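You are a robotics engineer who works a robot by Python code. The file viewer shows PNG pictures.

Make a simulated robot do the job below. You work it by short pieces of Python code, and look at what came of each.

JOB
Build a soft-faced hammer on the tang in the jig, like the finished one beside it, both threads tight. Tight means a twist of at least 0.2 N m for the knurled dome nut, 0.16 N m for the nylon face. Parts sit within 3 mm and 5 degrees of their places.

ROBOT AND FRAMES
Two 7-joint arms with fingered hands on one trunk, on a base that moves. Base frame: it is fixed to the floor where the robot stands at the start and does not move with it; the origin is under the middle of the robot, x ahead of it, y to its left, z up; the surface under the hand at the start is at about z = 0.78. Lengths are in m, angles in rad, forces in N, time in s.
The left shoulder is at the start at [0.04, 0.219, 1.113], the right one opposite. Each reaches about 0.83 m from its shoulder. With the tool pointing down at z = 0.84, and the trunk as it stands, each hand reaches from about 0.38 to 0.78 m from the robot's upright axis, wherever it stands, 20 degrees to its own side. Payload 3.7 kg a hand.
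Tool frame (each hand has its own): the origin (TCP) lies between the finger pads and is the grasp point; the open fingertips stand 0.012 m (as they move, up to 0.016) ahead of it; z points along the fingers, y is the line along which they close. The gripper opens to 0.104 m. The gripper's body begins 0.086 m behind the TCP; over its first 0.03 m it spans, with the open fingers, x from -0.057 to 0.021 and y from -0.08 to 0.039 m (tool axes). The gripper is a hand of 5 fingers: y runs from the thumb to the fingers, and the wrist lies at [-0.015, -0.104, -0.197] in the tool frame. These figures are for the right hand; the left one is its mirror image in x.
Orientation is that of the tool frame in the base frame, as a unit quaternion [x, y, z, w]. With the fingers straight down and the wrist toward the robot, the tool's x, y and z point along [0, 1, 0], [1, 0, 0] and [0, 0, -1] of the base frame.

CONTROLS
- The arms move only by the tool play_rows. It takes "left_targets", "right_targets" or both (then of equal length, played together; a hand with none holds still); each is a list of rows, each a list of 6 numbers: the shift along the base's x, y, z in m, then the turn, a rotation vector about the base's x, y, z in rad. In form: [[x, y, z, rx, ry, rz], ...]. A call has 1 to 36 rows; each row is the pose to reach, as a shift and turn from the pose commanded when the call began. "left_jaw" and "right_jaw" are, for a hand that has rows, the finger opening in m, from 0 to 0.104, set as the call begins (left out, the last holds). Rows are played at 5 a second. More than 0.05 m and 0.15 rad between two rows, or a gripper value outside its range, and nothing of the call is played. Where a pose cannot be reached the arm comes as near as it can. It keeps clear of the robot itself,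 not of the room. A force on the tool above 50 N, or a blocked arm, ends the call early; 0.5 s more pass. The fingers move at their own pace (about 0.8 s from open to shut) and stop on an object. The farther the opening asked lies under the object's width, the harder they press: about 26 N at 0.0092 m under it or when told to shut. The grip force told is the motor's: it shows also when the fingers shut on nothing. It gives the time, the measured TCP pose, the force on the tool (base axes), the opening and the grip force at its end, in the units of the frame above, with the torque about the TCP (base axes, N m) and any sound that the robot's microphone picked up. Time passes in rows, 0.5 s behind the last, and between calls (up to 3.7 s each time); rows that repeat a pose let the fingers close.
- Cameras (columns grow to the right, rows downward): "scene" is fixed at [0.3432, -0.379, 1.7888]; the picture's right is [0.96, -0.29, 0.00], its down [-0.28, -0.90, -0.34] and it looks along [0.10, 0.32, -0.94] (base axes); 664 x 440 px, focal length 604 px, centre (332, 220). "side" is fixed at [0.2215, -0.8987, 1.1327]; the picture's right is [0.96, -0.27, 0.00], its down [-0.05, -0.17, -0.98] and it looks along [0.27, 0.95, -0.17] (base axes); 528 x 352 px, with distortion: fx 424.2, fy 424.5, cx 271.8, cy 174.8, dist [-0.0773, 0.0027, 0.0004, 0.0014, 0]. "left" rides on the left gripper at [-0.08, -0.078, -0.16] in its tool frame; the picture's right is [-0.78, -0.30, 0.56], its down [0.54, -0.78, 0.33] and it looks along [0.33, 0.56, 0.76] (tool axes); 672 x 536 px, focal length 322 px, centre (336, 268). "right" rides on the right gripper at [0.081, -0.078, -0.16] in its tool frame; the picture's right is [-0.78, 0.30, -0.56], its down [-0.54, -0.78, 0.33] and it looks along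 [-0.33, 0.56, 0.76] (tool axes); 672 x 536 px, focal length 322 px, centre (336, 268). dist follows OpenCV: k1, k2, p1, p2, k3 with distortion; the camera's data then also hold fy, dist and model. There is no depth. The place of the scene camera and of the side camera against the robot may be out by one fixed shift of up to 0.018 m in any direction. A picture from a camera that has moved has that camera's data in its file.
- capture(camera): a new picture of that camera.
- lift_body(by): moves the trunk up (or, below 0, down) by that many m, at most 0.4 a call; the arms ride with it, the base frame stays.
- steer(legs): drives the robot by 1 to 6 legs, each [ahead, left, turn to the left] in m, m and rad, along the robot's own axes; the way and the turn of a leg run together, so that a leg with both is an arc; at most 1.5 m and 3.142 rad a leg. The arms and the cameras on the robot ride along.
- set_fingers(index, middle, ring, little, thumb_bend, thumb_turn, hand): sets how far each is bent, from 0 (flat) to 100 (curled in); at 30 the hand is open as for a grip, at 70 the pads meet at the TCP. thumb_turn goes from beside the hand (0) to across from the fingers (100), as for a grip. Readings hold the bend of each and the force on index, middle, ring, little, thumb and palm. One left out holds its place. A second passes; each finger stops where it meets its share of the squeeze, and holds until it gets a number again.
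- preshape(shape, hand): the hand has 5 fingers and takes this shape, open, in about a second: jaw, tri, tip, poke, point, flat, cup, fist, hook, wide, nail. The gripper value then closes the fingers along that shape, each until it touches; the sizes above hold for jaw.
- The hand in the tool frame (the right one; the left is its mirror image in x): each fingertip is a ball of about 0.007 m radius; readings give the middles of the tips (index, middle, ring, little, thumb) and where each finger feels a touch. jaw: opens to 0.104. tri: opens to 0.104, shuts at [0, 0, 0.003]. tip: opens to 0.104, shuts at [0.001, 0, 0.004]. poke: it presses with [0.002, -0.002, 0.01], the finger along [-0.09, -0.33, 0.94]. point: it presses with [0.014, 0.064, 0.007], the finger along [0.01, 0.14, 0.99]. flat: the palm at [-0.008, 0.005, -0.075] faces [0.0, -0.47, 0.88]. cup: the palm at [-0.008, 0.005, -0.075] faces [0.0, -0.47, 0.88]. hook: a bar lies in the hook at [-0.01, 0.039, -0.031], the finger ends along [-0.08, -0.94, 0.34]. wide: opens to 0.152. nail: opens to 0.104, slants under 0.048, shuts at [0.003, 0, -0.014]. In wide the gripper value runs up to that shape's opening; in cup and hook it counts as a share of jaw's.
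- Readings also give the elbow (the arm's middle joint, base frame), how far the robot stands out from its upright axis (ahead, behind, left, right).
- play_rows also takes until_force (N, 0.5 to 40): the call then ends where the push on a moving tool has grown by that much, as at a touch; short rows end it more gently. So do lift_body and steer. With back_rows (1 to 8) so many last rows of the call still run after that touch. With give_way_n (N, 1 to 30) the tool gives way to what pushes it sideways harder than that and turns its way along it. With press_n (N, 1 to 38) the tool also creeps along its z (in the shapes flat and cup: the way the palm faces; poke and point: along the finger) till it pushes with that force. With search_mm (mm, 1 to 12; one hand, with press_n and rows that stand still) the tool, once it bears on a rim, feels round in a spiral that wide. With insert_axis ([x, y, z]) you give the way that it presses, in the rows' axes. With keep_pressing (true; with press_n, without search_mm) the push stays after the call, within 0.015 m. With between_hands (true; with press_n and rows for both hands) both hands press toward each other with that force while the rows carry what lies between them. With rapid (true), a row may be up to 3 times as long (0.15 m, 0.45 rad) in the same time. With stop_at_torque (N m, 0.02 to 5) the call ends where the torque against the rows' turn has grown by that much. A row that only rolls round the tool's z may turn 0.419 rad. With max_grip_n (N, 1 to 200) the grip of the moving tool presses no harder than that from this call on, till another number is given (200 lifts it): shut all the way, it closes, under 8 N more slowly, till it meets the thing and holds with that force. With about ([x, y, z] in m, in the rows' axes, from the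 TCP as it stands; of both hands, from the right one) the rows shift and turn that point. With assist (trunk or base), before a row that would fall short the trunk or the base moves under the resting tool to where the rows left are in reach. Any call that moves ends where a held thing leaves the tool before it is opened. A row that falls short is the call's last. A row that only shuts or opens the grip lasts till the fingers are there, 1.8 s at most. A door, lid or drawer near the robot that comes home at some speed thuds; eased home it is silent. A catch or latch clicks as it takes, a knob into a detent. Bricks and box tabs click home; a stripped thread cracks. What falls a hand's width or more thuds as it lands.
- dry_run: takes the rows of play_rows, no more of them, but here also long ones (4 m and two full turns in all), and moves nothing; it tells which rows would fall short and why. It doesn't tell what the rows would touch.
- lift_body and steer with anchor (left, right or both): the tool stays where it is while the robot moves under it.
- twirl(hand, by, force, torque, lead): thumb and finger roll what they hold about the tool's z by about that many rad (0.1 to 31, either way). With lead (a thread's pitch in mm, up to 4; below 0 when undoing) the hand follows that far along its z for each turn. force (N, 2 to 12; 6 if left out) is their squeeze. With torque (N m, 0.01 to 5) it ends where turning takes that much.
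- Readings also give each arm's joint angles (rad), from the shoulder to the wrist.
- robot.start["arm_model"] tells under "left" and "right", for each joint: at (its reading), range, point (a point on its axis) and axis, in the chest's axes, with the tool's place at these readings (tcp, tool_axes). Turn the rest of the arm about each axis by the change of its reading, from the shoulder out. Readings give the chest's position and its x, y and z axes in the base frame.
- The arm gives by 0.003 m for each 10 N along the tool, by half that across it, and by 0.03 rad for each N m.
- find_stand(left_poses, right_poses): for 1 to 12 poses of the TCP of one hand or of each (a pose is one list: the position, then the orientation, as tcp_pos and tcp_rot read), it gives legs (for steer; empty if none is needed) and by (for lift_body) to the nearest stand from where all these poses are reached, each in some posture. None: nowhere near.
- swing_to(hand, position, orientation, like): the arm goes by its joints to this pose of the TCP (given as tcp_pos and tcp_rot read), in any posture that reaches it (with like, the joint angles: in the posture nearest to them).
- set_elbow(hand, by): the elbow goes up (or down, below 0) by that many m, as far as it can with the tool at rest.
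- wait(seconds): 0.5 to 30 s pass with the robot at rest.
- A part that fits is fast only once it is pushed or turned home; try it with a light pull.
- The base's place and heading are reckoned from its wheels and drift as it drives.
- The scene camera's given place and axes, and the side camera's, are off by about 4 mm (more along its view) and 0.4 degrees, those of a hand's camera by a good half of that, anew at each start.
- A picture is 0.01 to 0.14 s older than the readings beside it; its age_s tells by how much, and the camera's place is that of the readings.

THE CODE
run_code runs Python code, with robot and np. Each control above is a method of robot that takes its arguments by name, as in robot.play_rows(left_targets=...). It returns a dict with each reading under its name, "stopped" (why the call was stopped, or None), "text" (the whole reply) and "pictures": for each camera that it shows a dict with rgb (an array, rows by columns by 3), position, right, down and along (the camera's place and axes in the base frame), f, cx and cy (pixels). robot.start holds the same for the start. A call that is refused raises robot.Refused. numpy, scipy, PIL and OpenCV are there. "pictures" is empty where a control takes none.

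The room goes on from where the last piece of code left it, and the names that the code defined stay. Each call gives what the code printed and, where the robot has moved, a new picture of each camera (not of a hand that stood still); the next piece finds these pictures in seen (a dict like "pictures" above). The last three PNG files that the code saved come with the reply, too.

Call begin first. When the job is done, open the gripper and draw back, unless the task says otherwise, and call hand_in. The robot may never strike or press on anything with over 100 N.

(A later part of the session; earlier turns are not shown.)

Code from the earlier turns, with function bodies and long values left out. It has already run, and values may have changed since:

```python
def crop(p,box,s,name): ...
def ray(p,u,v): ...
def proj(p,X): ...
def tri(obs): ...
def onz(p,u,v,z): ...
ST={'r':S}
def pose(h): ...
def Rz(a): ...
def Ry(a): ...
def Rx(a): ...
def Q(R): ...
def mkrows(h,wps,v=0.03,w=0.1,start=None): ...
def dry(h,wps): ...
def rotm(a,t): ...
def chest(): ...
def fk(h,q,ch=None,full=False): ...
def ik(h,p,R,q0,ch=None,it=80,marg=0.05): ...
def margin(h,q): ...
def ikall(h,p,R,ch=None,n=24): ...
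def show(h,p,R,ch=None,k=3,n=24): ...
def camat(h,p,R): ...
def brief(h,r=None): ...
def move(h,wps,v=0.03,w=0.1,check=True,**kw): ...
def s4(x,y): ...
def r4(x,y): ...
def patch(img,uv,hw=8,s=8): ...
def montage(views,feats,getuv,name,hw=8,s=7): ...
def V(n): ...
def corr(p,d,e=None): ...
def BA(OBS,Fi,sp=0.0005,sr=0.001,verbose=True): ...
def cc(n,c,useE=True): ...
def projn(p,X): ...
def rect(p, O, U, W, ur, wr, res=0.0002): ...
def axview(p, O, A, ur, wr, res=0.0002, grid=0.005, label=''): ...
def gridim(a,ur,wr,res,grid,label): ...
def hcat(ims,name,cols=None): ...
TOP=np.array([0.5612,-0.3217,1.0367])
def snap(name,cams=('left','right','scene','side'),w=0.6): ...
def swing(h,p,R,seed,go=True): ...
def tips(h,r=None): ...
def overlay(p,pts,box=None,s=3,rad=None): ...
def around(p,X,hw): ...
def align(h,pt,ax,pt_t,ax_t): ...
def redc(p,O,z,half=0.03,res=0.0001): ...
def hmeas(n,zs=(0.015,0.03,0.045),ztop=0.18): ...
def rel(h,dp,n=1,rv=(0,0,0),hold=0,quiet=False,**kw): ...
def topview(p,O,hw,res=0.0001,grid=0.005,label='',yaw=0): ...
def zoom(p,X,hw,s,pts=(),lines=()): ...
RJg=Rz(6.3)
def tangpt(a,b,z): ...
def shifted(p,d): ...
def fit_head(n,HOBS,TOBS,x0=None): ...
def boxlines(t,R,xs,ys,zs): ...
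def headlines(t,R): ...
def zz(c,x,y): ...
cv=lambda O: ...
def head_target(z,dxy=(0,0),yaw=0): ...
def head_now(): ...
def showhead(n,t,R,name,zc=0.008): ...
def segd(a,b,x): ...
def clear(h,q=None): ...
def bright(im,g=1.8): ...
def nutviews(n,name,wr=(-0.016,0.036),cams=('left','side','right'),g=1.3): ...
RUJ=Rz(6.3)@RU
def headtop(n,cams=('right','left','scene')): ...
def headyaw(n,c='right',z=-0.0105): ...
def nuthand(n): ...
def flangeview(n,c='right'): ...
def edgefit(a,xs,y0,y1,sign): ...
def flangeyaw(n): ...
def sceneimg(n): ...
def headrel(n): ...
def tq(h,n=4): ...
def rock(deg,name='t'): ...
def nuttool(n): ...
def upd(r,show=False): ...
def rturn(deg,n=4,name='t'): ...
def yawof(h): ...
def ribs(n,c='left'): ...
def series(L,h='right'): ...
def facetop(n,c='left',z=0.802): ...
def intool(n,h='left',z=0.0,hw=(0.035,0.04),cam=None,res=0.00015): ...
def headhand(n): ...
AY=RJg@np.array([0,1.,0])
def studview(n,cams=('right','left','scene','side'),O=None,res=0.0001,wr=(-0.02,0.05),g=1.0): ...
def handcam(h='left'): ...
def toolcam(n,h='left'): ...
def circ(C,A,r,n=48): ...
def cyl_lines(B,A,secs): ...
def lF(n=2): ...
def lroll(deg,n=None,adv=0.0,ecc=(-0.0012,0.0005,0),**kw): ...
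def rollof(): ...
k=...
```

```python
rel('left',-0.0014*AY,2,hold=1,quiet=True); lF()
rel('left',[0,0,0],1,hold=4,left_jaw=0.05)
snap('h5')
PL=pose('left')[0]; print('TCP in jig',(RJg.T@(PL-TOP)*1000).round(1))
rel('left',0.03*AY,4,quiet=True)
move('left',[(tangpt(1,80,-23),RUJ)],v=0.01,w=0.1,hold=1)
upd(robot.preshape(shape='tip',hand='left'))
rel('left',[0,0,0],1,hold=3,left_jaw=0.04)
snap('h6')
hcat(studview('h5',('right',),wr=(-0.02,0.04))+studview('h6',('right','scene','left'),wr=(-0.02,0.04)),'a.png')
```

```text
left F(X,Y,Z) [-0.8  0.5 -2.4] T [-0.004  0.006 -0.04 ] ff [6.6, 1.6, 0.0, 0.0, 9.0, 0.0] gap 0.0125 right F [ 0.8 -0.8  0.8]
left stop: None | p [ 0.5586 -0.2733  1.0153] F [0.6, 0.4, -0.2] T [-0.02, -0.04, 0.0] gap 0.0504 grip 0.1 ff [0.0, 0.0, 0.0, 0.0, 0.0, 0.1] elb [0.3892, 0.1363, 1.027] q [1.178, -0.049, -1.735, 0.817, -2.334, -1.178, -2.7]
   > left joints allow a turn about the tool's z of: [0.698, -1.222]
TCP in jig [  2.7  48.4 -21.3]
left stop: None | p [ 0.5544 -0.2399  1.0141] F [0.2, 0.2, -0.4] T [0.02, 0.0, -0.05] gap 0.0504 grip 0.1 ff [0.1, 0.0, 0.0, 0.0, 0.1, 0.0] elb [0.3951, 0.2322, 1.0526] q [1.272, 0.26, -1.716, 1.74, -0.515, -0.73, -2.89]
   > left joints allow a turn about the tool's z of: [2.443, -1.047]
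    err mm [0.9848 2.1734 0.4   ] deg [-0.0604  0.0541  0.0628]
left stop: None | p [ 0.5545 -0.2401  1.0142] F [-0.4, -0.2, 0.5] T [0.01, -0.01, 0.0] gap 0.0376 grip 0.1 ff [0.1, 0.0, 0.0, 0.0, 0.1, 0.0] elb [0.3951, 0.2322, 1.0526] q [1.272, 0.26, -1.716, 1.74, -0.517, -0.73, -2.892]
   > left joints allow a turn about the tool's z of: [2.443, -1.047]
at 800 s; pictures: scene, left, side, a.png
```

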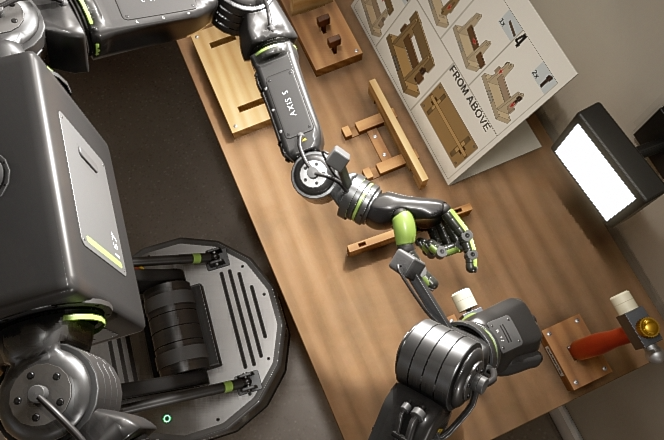

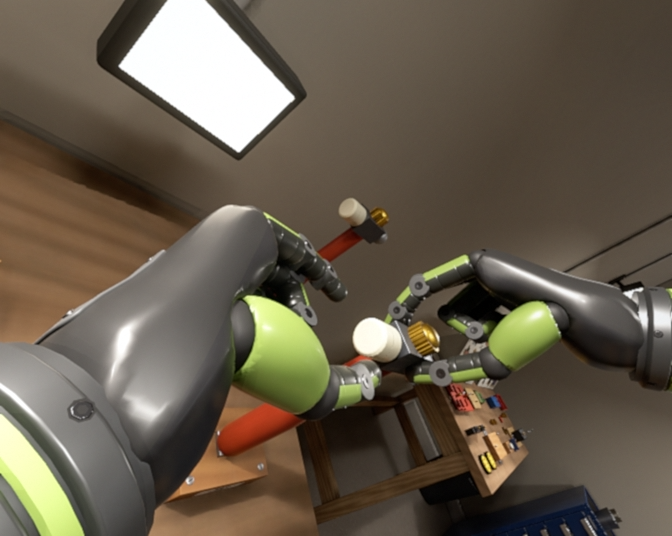

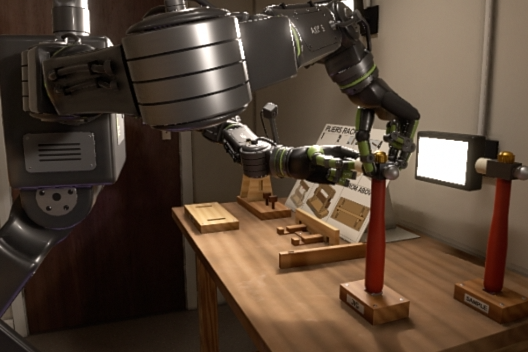

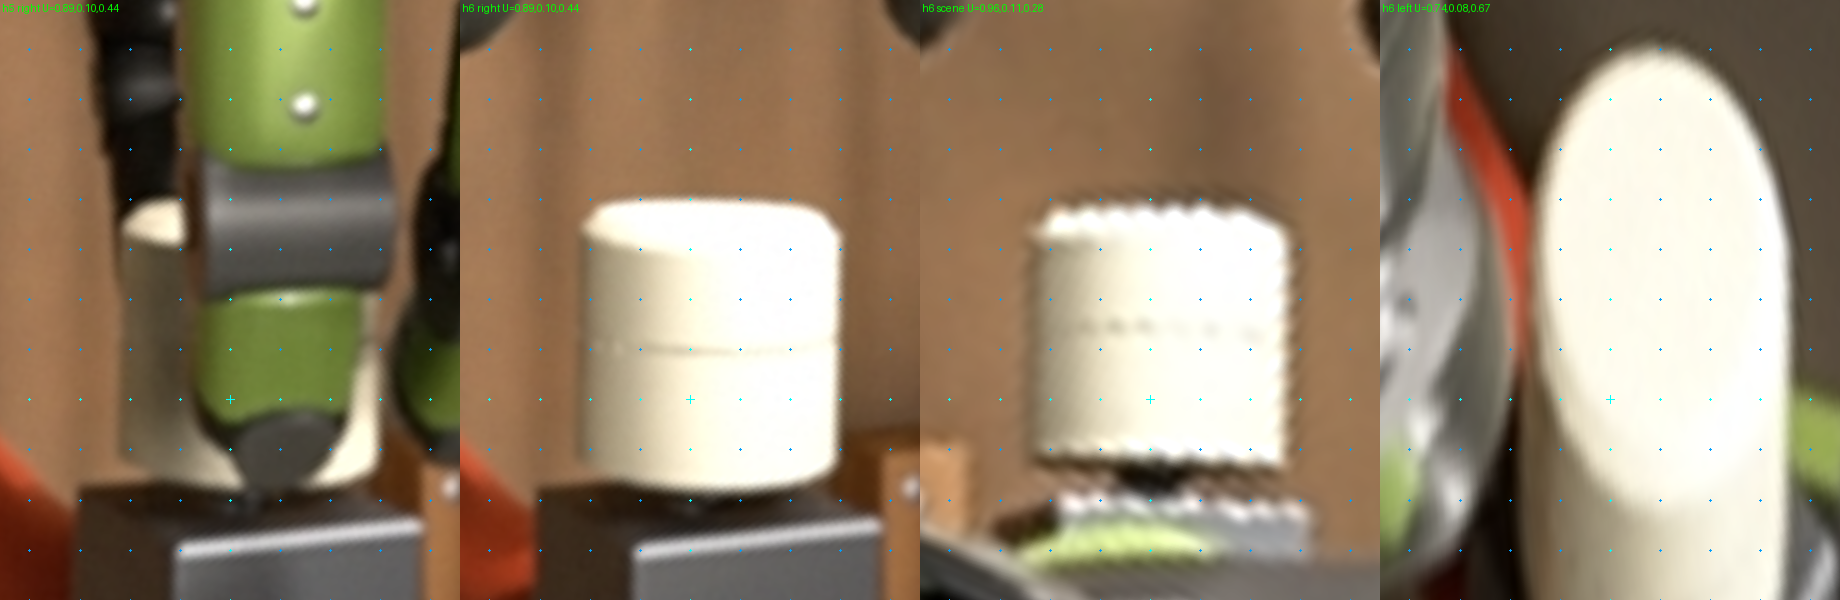

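```python
move('left',[(tangpt(1.3,66,-21.6),RUJ),(tangpt(1.3,48.5,-21.6),RUJ)],v=0.005,hold=2,until_force=2)
snap('i0')
def inhand(n,z=-0.0055,h='left',hw=(0.035,0.04),res=0.00015):
    return gridim(rect(toolcam(n,h),np.array([0,0,z]),np.array([-1.,0,0]),np.array([0,1.,0]),(-hw[0],hw[0]),(-hw[1],hw[1]),res),(-hw[0],hw[0]),(-hw[1],hw[1]),res,0.005,n)
def wide(n,c,res=0.00015): return axview(cc(n,c),tangpt(0,37,-23),AY,(-0.04,0.04),(-0.03,0.05),res,label=n+c)
print(ST['r']['left_fingertips'])
hcat([inhand('f3'),inhand('i0'),wide('i0','right'),wide('i0','scene')],'a.png',2)
```

```text
left stop: None | p [ 0.5564 -0.2744  1.0143] F [0.3, 0.5, -0.2] T [0.01, -0.01, 0.03] gap 0.0376 grip 0.0 ff [0.0, 0.1, 0.1, 0.0, 0.1, 0.0] elb [0.4063, 0.194, 1.0821] q [1.363, 0.134, -1.813, 1.644, -0.497, -0.782, -2.78]
   > left joints allow a turn about the tool's z of: [2.443, -1.047]
    err mm [-0.77   -1.0498 -0.8   ] deg [-0.0541 -0.0604  0.1772]
[[0.0, 0.0273, 0.0041], [0.0093, -0.0032, -0.047], [0.0253, -0.0072, -0.0555], [0.0354, -0.0076, -0.0617], [-0.0002, -0.0273, 0.0031]]
at 803 s; pictures: scene, left, side, a.png
```

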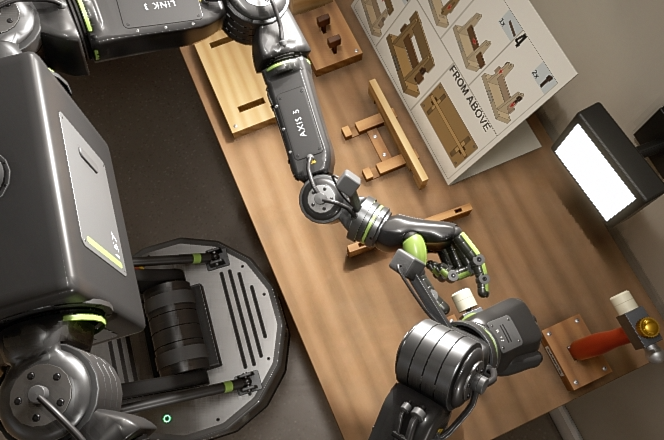

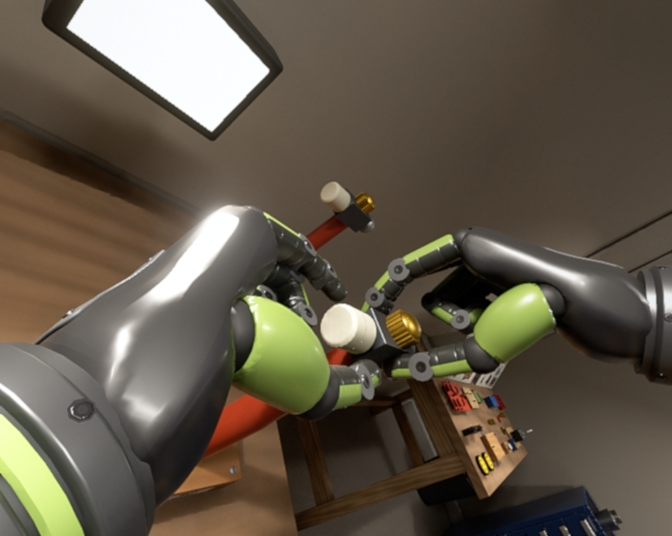

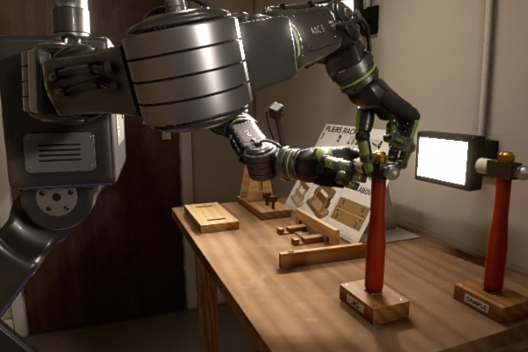

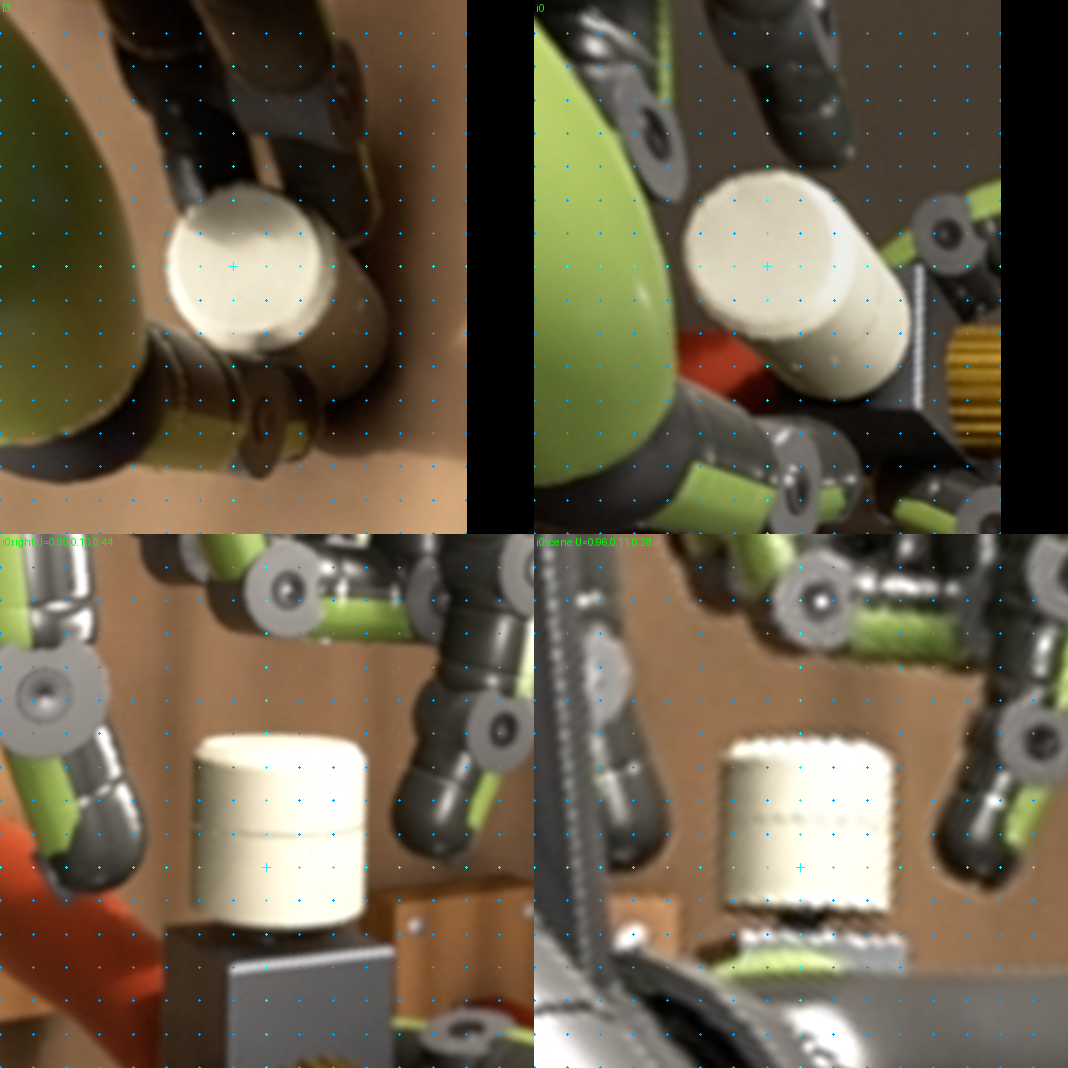

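```python
rel('left',RJg@np.array([0.0015,0.001,-0.002]),1,hold=2,quiet=True)
snap('i1')
rel('left',[0,0,0],1,hold=7,left_jaw=0.0,max_grip_n=5)
print(ST['r']['left_fingertips'],ST['r'].get('left_touch')); lF()
snap('i2',w=0)
hcat([inhand('i1'),inhand('i2'),wide('i1','right'),wide('i2','right')],'a.png',2)
```

```text
left stop: None | p [ 0.5587 -0.2725  1.0133] F [-0.4, 0.2, 0.8] T [0.01, 0.03, 0.02] gap 0.0179 grip 2.9 ff [4.1, 0.0, 0.0, 0.0, 4.5, 0.0] elb [0.4039, 0.1973, 1.0752] q [1.358, 0.138, -1.813, 1.639, -0.508, -0.775, -2.775]
   > left joints allow a turn about the tool's z of: [2.618, -1.047]
[[0.0003, 0.016, 0.0038], [0.0087, -0.0032, -0.0534], [0.0245, -0.0062, -0.0609], [0.0357, -0.0068, -0.0661], [0.0006, -0.0199, 0.003]] [[-0.0008, 0.0112, 0.0044], None, None, None, [-0.0005, -0.0143, 0.0026]]
  left F(X,Y,Z) [-0.4 -0.1  0.5] T [-0.002 -0.015  0.01 ] ff [4.0, 0.0, 0.0, 0.0, 4.5, 0.1] gap 0.0179 right F [ 0.7 -0.2  0.7]
at 808 s; pictures: scene, left, side, a.png
```

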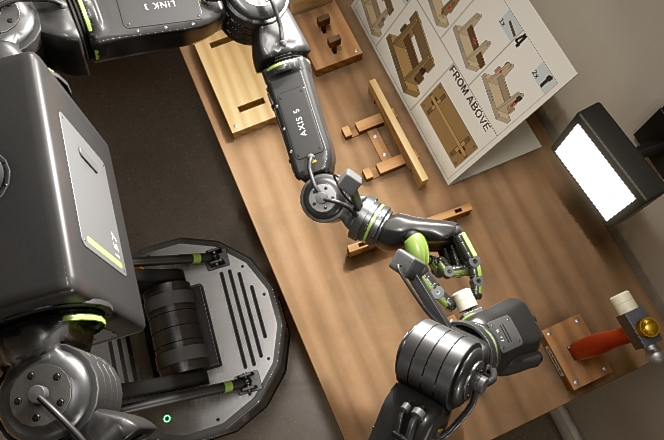

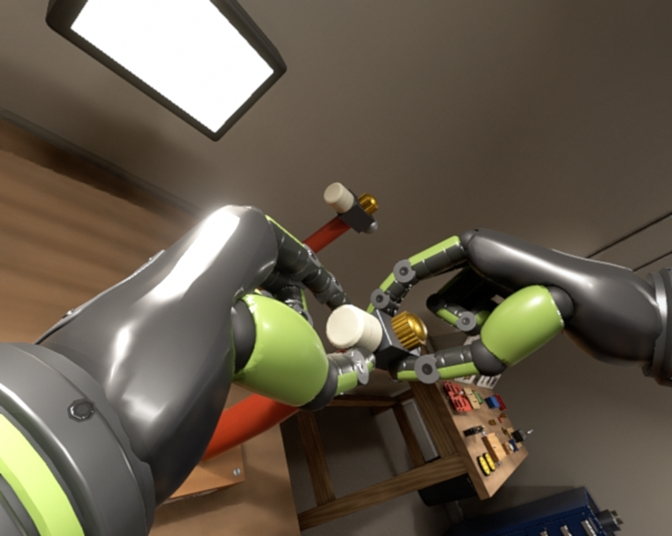

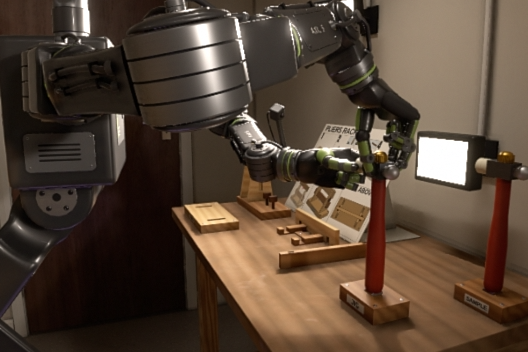

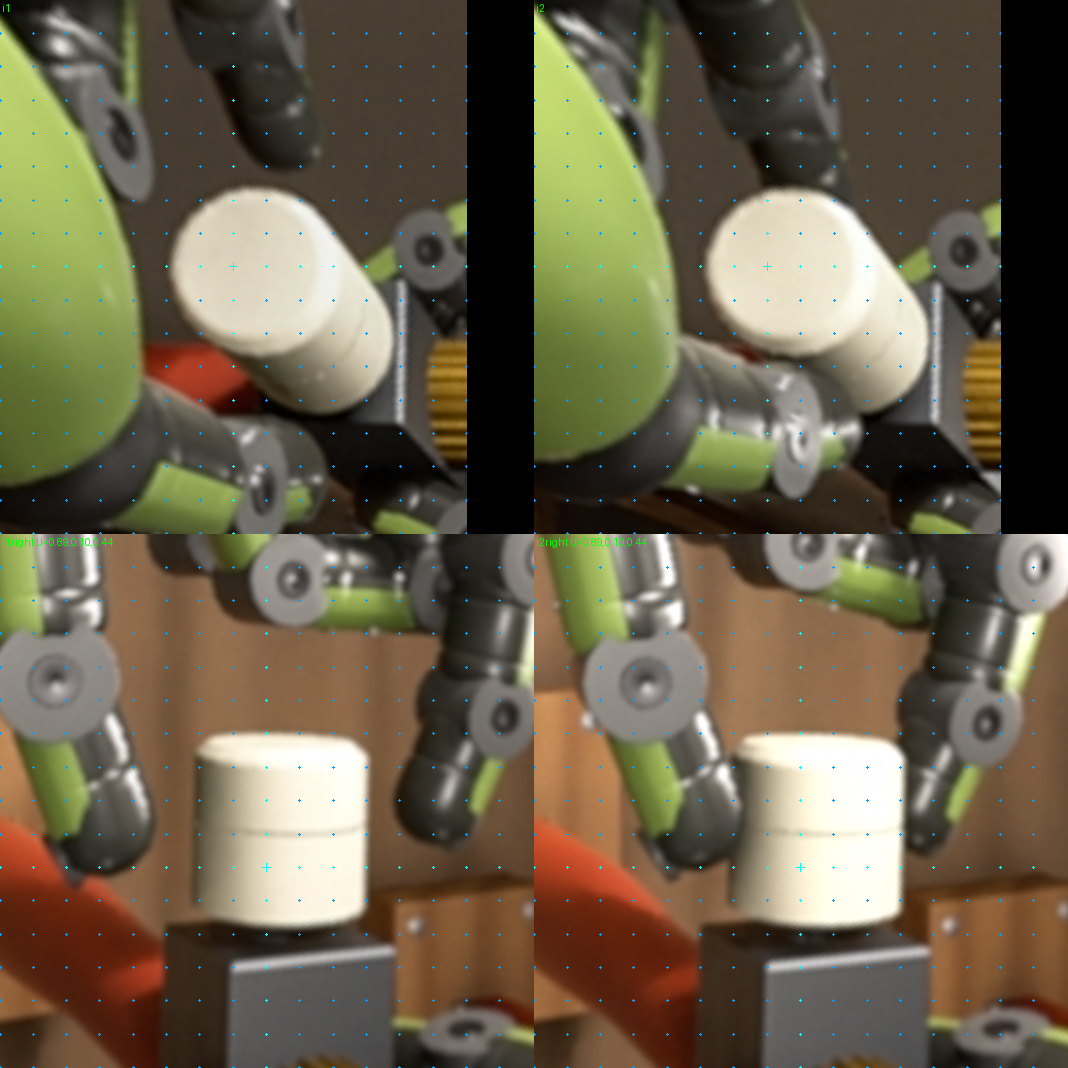

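```python
def gapview(ns,c='right'): return [axview(cc(n,c),tangpt(0,37,-23),AY,(-0.023,0.023),(-0.022,0.028),0.0001,label=n+c) for n in ns]
r=upd(robot.twirl(hand='left',by=6.3,force=5,torque=0.06,lead=1.2)); brief('left'); lF()
snap('i3',w=0)
hcat(gapview(['i1','i3'])+gapview(['i1','i3'],'scene'),'a.png')
```

```text
!! None ['fingers rolled: 6.266', 'strokes: 12']
left stop: None | p [ 0.5583 -0.2735  1.0124] F [-0.2, -0.3, -0.7] T [0.01, -0.02, 0.01] gap 0.0259 grip 0.0 ff [0.0, 0.0, 0.0, 0.0, 0.1, 0.0] elb [0.4056, 0.1928, 1.0787] q [1.358, 0.136, -1.813, 1.634, -0.508, -0.773, -2.773]
   > fingers rolled: 6.266
   > strokes: 12
  left F(X,Y,Z) [0.1 0.2 0.1] T [-0.003 -0.03   0.015] ff [0.1, 0.0, 0.0, 0.1, 0.0, 0.0] gap 0.0308 right F [ 0.4 -0.   0.1]
at 833 s; pictures: scene, left, side, a.png
```

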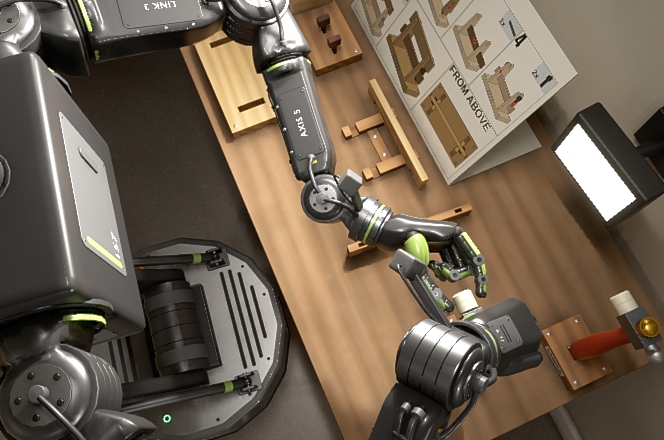

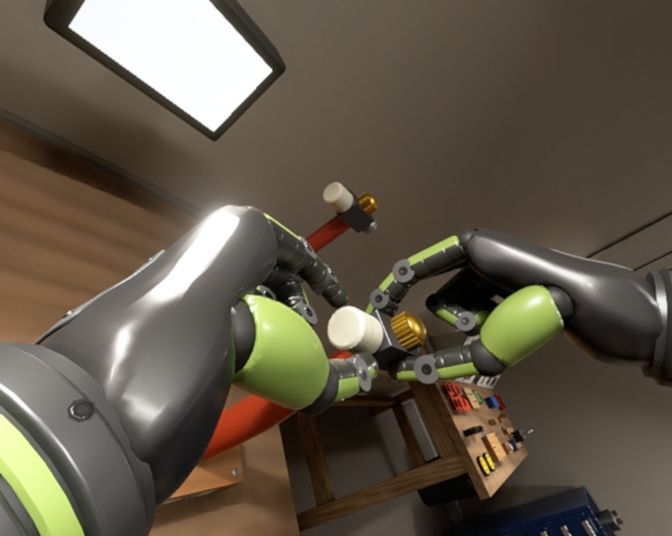

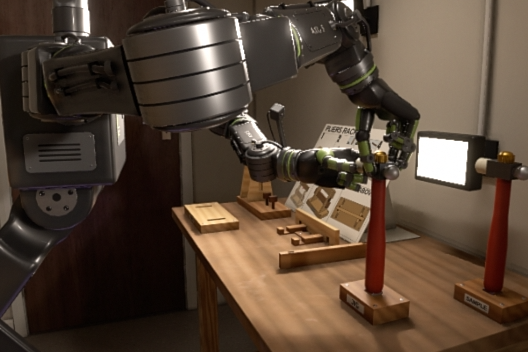

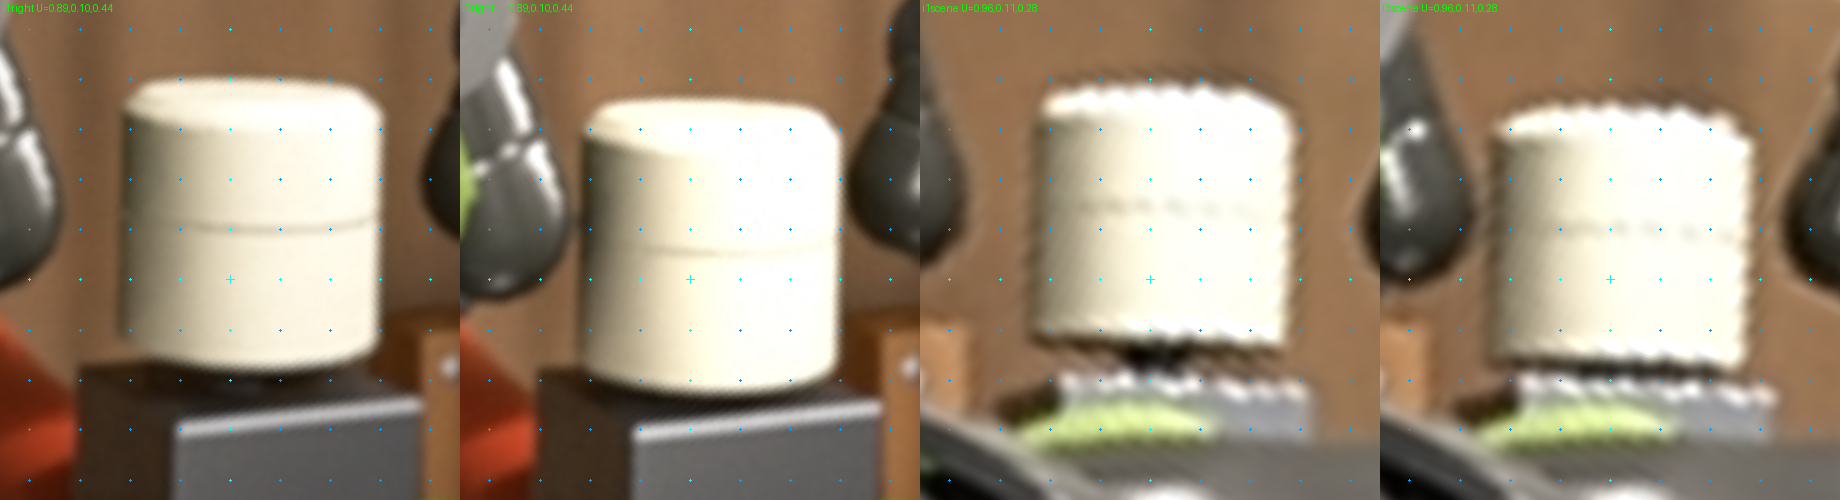

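```python
r=upd(robot.twirl(hand='left',by=9.5,force=5,torque=0.06,lead=2.0)); brief('left'); lF()
snap('i4',w=0)
hcat(gapview(['i3','i4'])+gapview(['i3','i4'],'scene'),'a.png')
```

```text
!! None ['fingers rolled: 9.495', 'strokes: 17']
left stop: None | p [ 0.5602 -0.2771  1.0126] F [0.2, 0.0, -0.3] T [0.03, -0.01, -0.01] gap 0.032 grip 0.0 ff [0.0, 0.0, 0.0, 0.0, 0.1, 0.0] elb [0.4092, 0.1904, 1.0762] q [1.358, 0.126, -1.812, 1.623, -0.506, -0.773, -2.773]
   > fingers rolled: 9.495
   > strokes: 17
  left F(X,Y,Z) [0.2 0.  0.3] T [-0.005  0.001  0.03 ] ff [0.0, 0.0, 0.0, 0.0, 0.0, 0.0] gap 0.0325 right F [0.2 0.4 0.5]
at 870 s; pictures: scene, left, side, a.png
```

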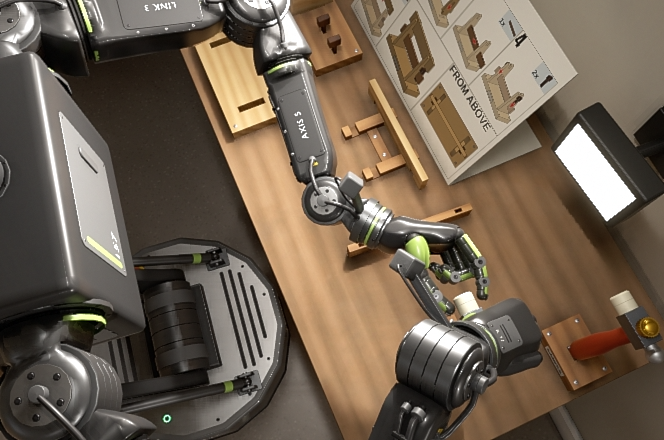

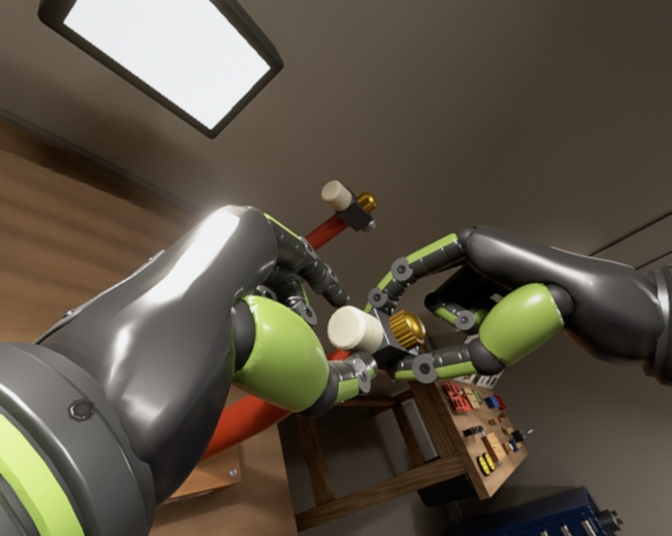

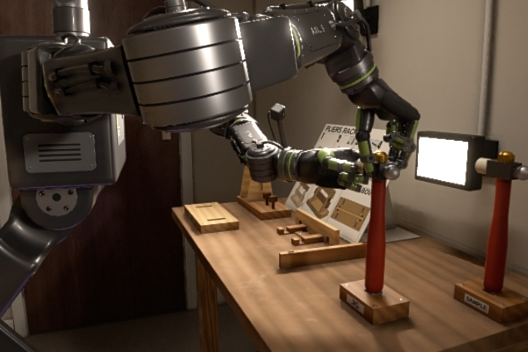

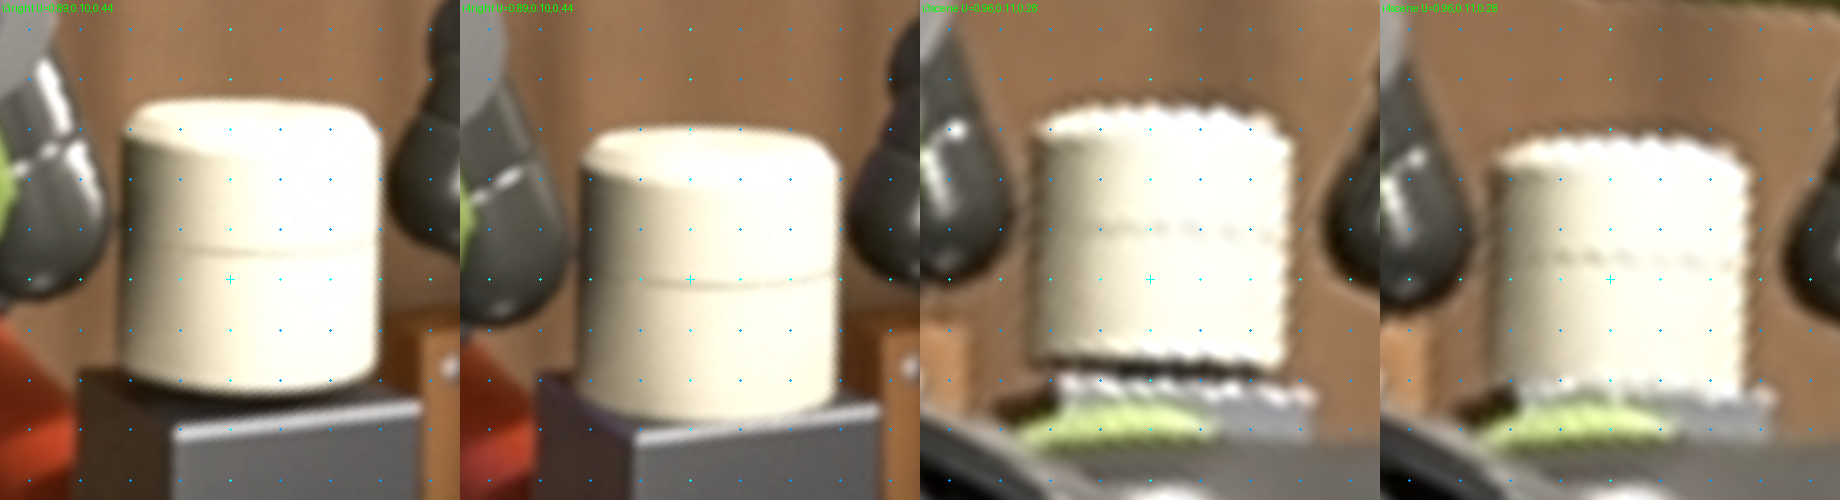

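```python
r=upd(robot.twirl(hand='left',by=3.0,force=6,torque=0.06,lead=2.0)); brief('left'); lF()
snap('i5',w=0)
hcat(gapview(['i4','i5'])+gapview(['i4','i5'],'scene'),'a.png')
```

```text
!! the twist at the wrist rose to the torque asked for ['fingers rolled: 1.187', 'strokes: 2', 'stopped: the twist at the wrist rose to the torque asked for']
left stop: the twist at the wrist rose to the torque asked for | p [ 0.5602 -0.2772  1.0126] F [-1.1, 0.7, -0.1] T [-0.03, -0.05, 0.02] gap 0.0251 grip 0.1 ff [0.0, 0.0, 0.1, 0.0, 0.0, 0.2] elb [0.4047, 0.1916, 1.0774] q [1.363, 0.127, -1.815, 1.625, -0.499, -0.77, -2.779]
   > fingers rolled: 1.187
   > strokes: 2
   > stopped: the twist at the wrist rose to the torque asked for
  left F(X,Y,Z) [ 0.2  0.1 -0.3] T [-0.005  0.001 -0.025] ff [0.0, 0.1, 0.1, 0.0, 0.0, 0.1] gap 0.0292 right F [ 0.2 -0.3  0.2]
at 879 s; pictures: scene, left, side, a.png
```

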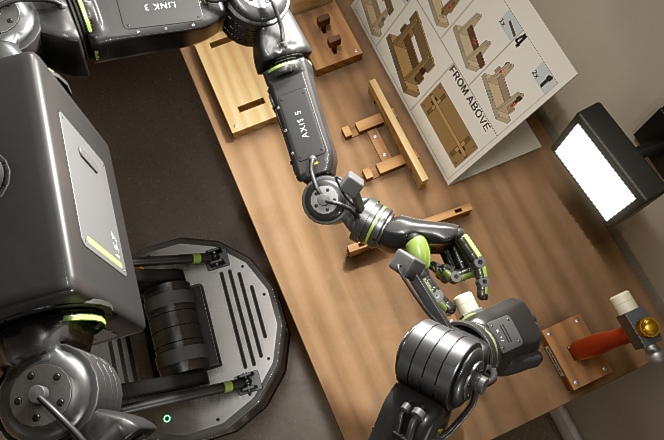

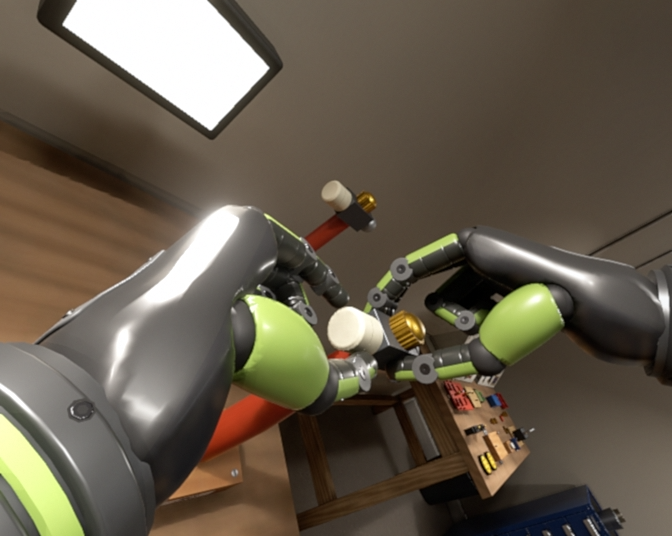

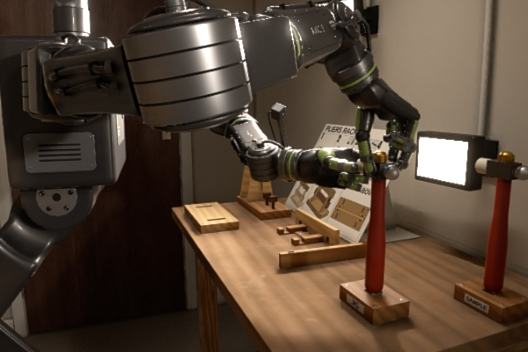

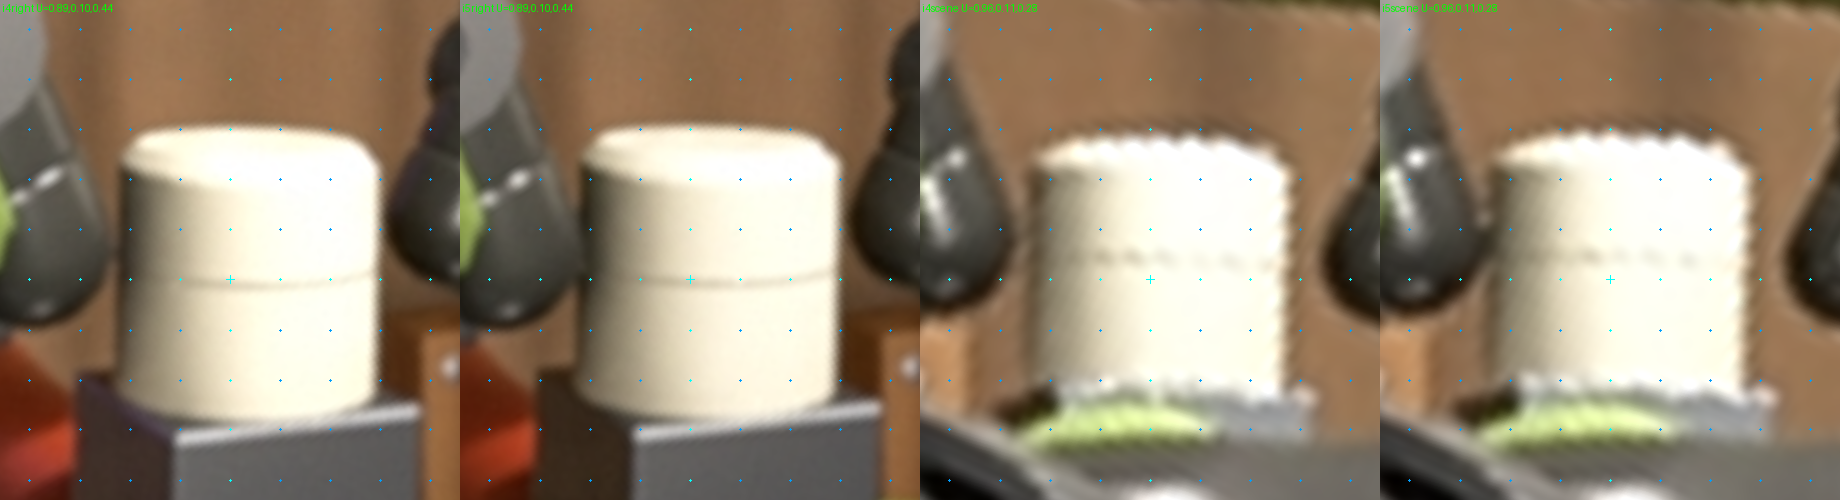

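```python
PT=pose('left')[0].copy()
rel('left',[0,0,0],1,hold=2,left_jaw=0.042,quiet=True)
rel('left',0.03*AY,4,hold=1,quiet=True)
upd(robot.preshape(shape='tri',hand='left'))
rel('left',[0,0,0],1,hold=4,left_jaw=0.042,quiet=True)
rel('left',-0.031*AY-0.001*RJg[:,0],8,hold=2,until_force=2)
snap('j0'); print(ST['r']['left_fingertips'],(pose('left')[0]-PT).round(4))
hcat([inhand('f3'),inhand('j0'),wide('j0','right'),wide('j0','scene')],'a.png',2)
```

```text
left stop: None | p [ 0.5574 -0.2745  1.0126] F [-0.2, 0.0, 0.3] T [0.03, 0.01, 0.0] gap 0.0417 grip 0.1 ff [0.0, 0.0, 0.1, 0.0, 0.0, 0.1] elb [0.4041, 0.1927, 1.0757] q [1.363, 0.129, -1.817, 1.635, -0.497, -0.778, -2.78]
   > left joints allow a turn about the tool's z of: [2.618, -1.047]
[[-0.0086, 0.0284, 0.0042], [0.0099, 0.0276, 0.0038], [0.0243, -0.0065, -0.0552], [0.0362, -0.0085, -0.0623], [-0.0002, -0.0288, 0.003]] [-0.003   0.0025 -0.0001]
at 887 s; pictures: scene, left, side, a.png
```

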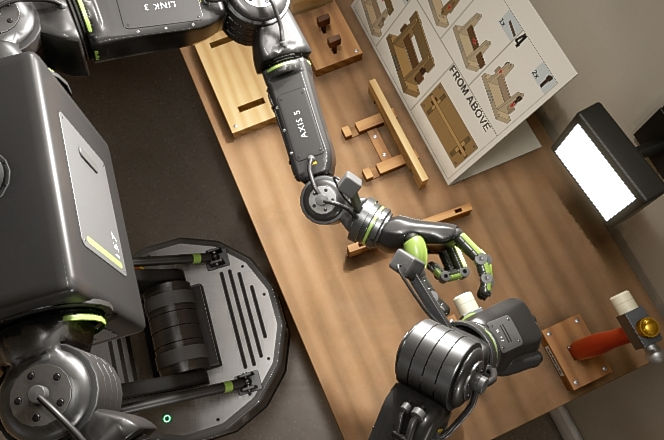

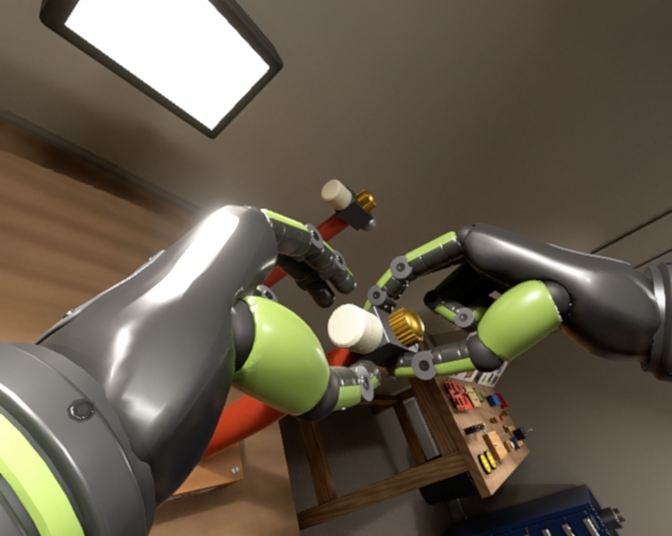

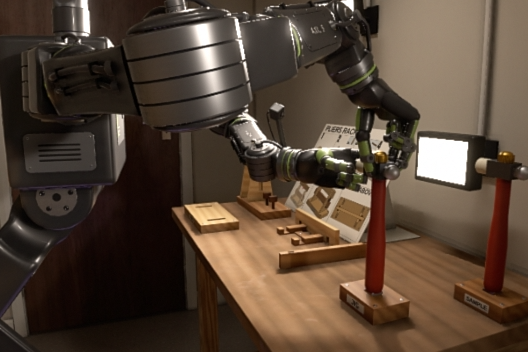

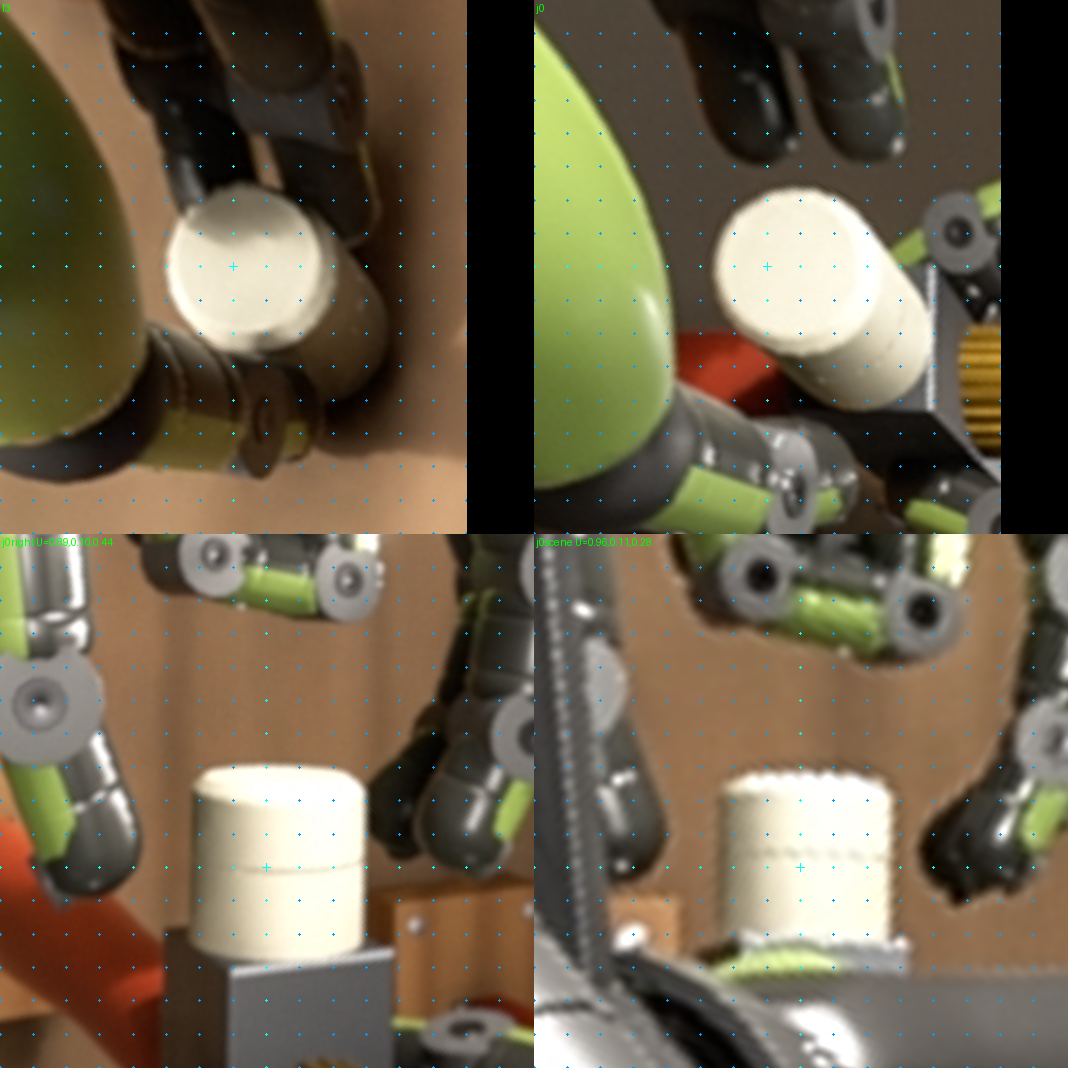

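```python
rel('left',RJg@np.array([0.0013,-0.003,0.0003]),2,hold=2,quiet=True)
rel('right',[0,0,0],1,hold=4,right_jaw=0.0,max_grip_n=22)
rel('left',[0,0,0],1,hold=7,left_jaw=0.0,max_grip_n=12)
print(ST['r']['left_fingertips'],ST['r'].get('left_touch')); lF()
snap('j1',w=0)
hcat([inhand('j1'),wide('j1','right'),wide('j1','scene')],'a.png',3)
```

```text
right stop: None | p [ 0.5624 -0.3265  1.0188] F [0.5, -0.1, 0.0] T [0.01, -0.04, 0.02] gap 0.0171 grip 21.8 ff [11.6, 9.5, 0.0, 0.0, 20.6, 0.0] elb [0.2489, -0.548, 1.1479] q [1.534, 1.136, -1.292, 1.958, 1.222, -1.307, 0.728]
   > right joints allow a turn about the tool's z of: [2.793, -3.142]
left stop: None | p [ 0.5595 -0.2797  1.0137] F [0.5, 0.3, 0.7] T [0.0, 0.0, 0.04] gap 0.0174 grip 11.5 ff [4.3, 5.0, 0.1, 0.1, 9.2, 0.1] elb [0.4066, 0.1864, 1.0767] q [1.363, 0.119, -1.815, 1.621, -0.494, -0.773, -2.78]
   > left joints allow a turn about the tool's z of: [2.618, -1.047]
[[-0.0091, 0.013, 0.0039], [0.0089, 0.0112, 0.0038], [0.0253, -0.0052, -0.0652], [0.0363, -0.006, -0.0701], [0.0, -0.0215, 0.0034]] [[-0.0066, 0.0088, 0.0039], [0.0066, 0.008, 0.0043], None, None, [-0.0015, -0.0142, 0.003]]
  left F(X,Y,Z) [ 0.3 -0.4  0.2] T [-0.001 -0.01   0.035] ff [5.7, 7.2, 0.0, 0.0, 10.2, 0.0] gap 0.0166 right F [-0.3  0.4  0.8]
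at 893 s; pictures: scene, right, left, side, a.png
```

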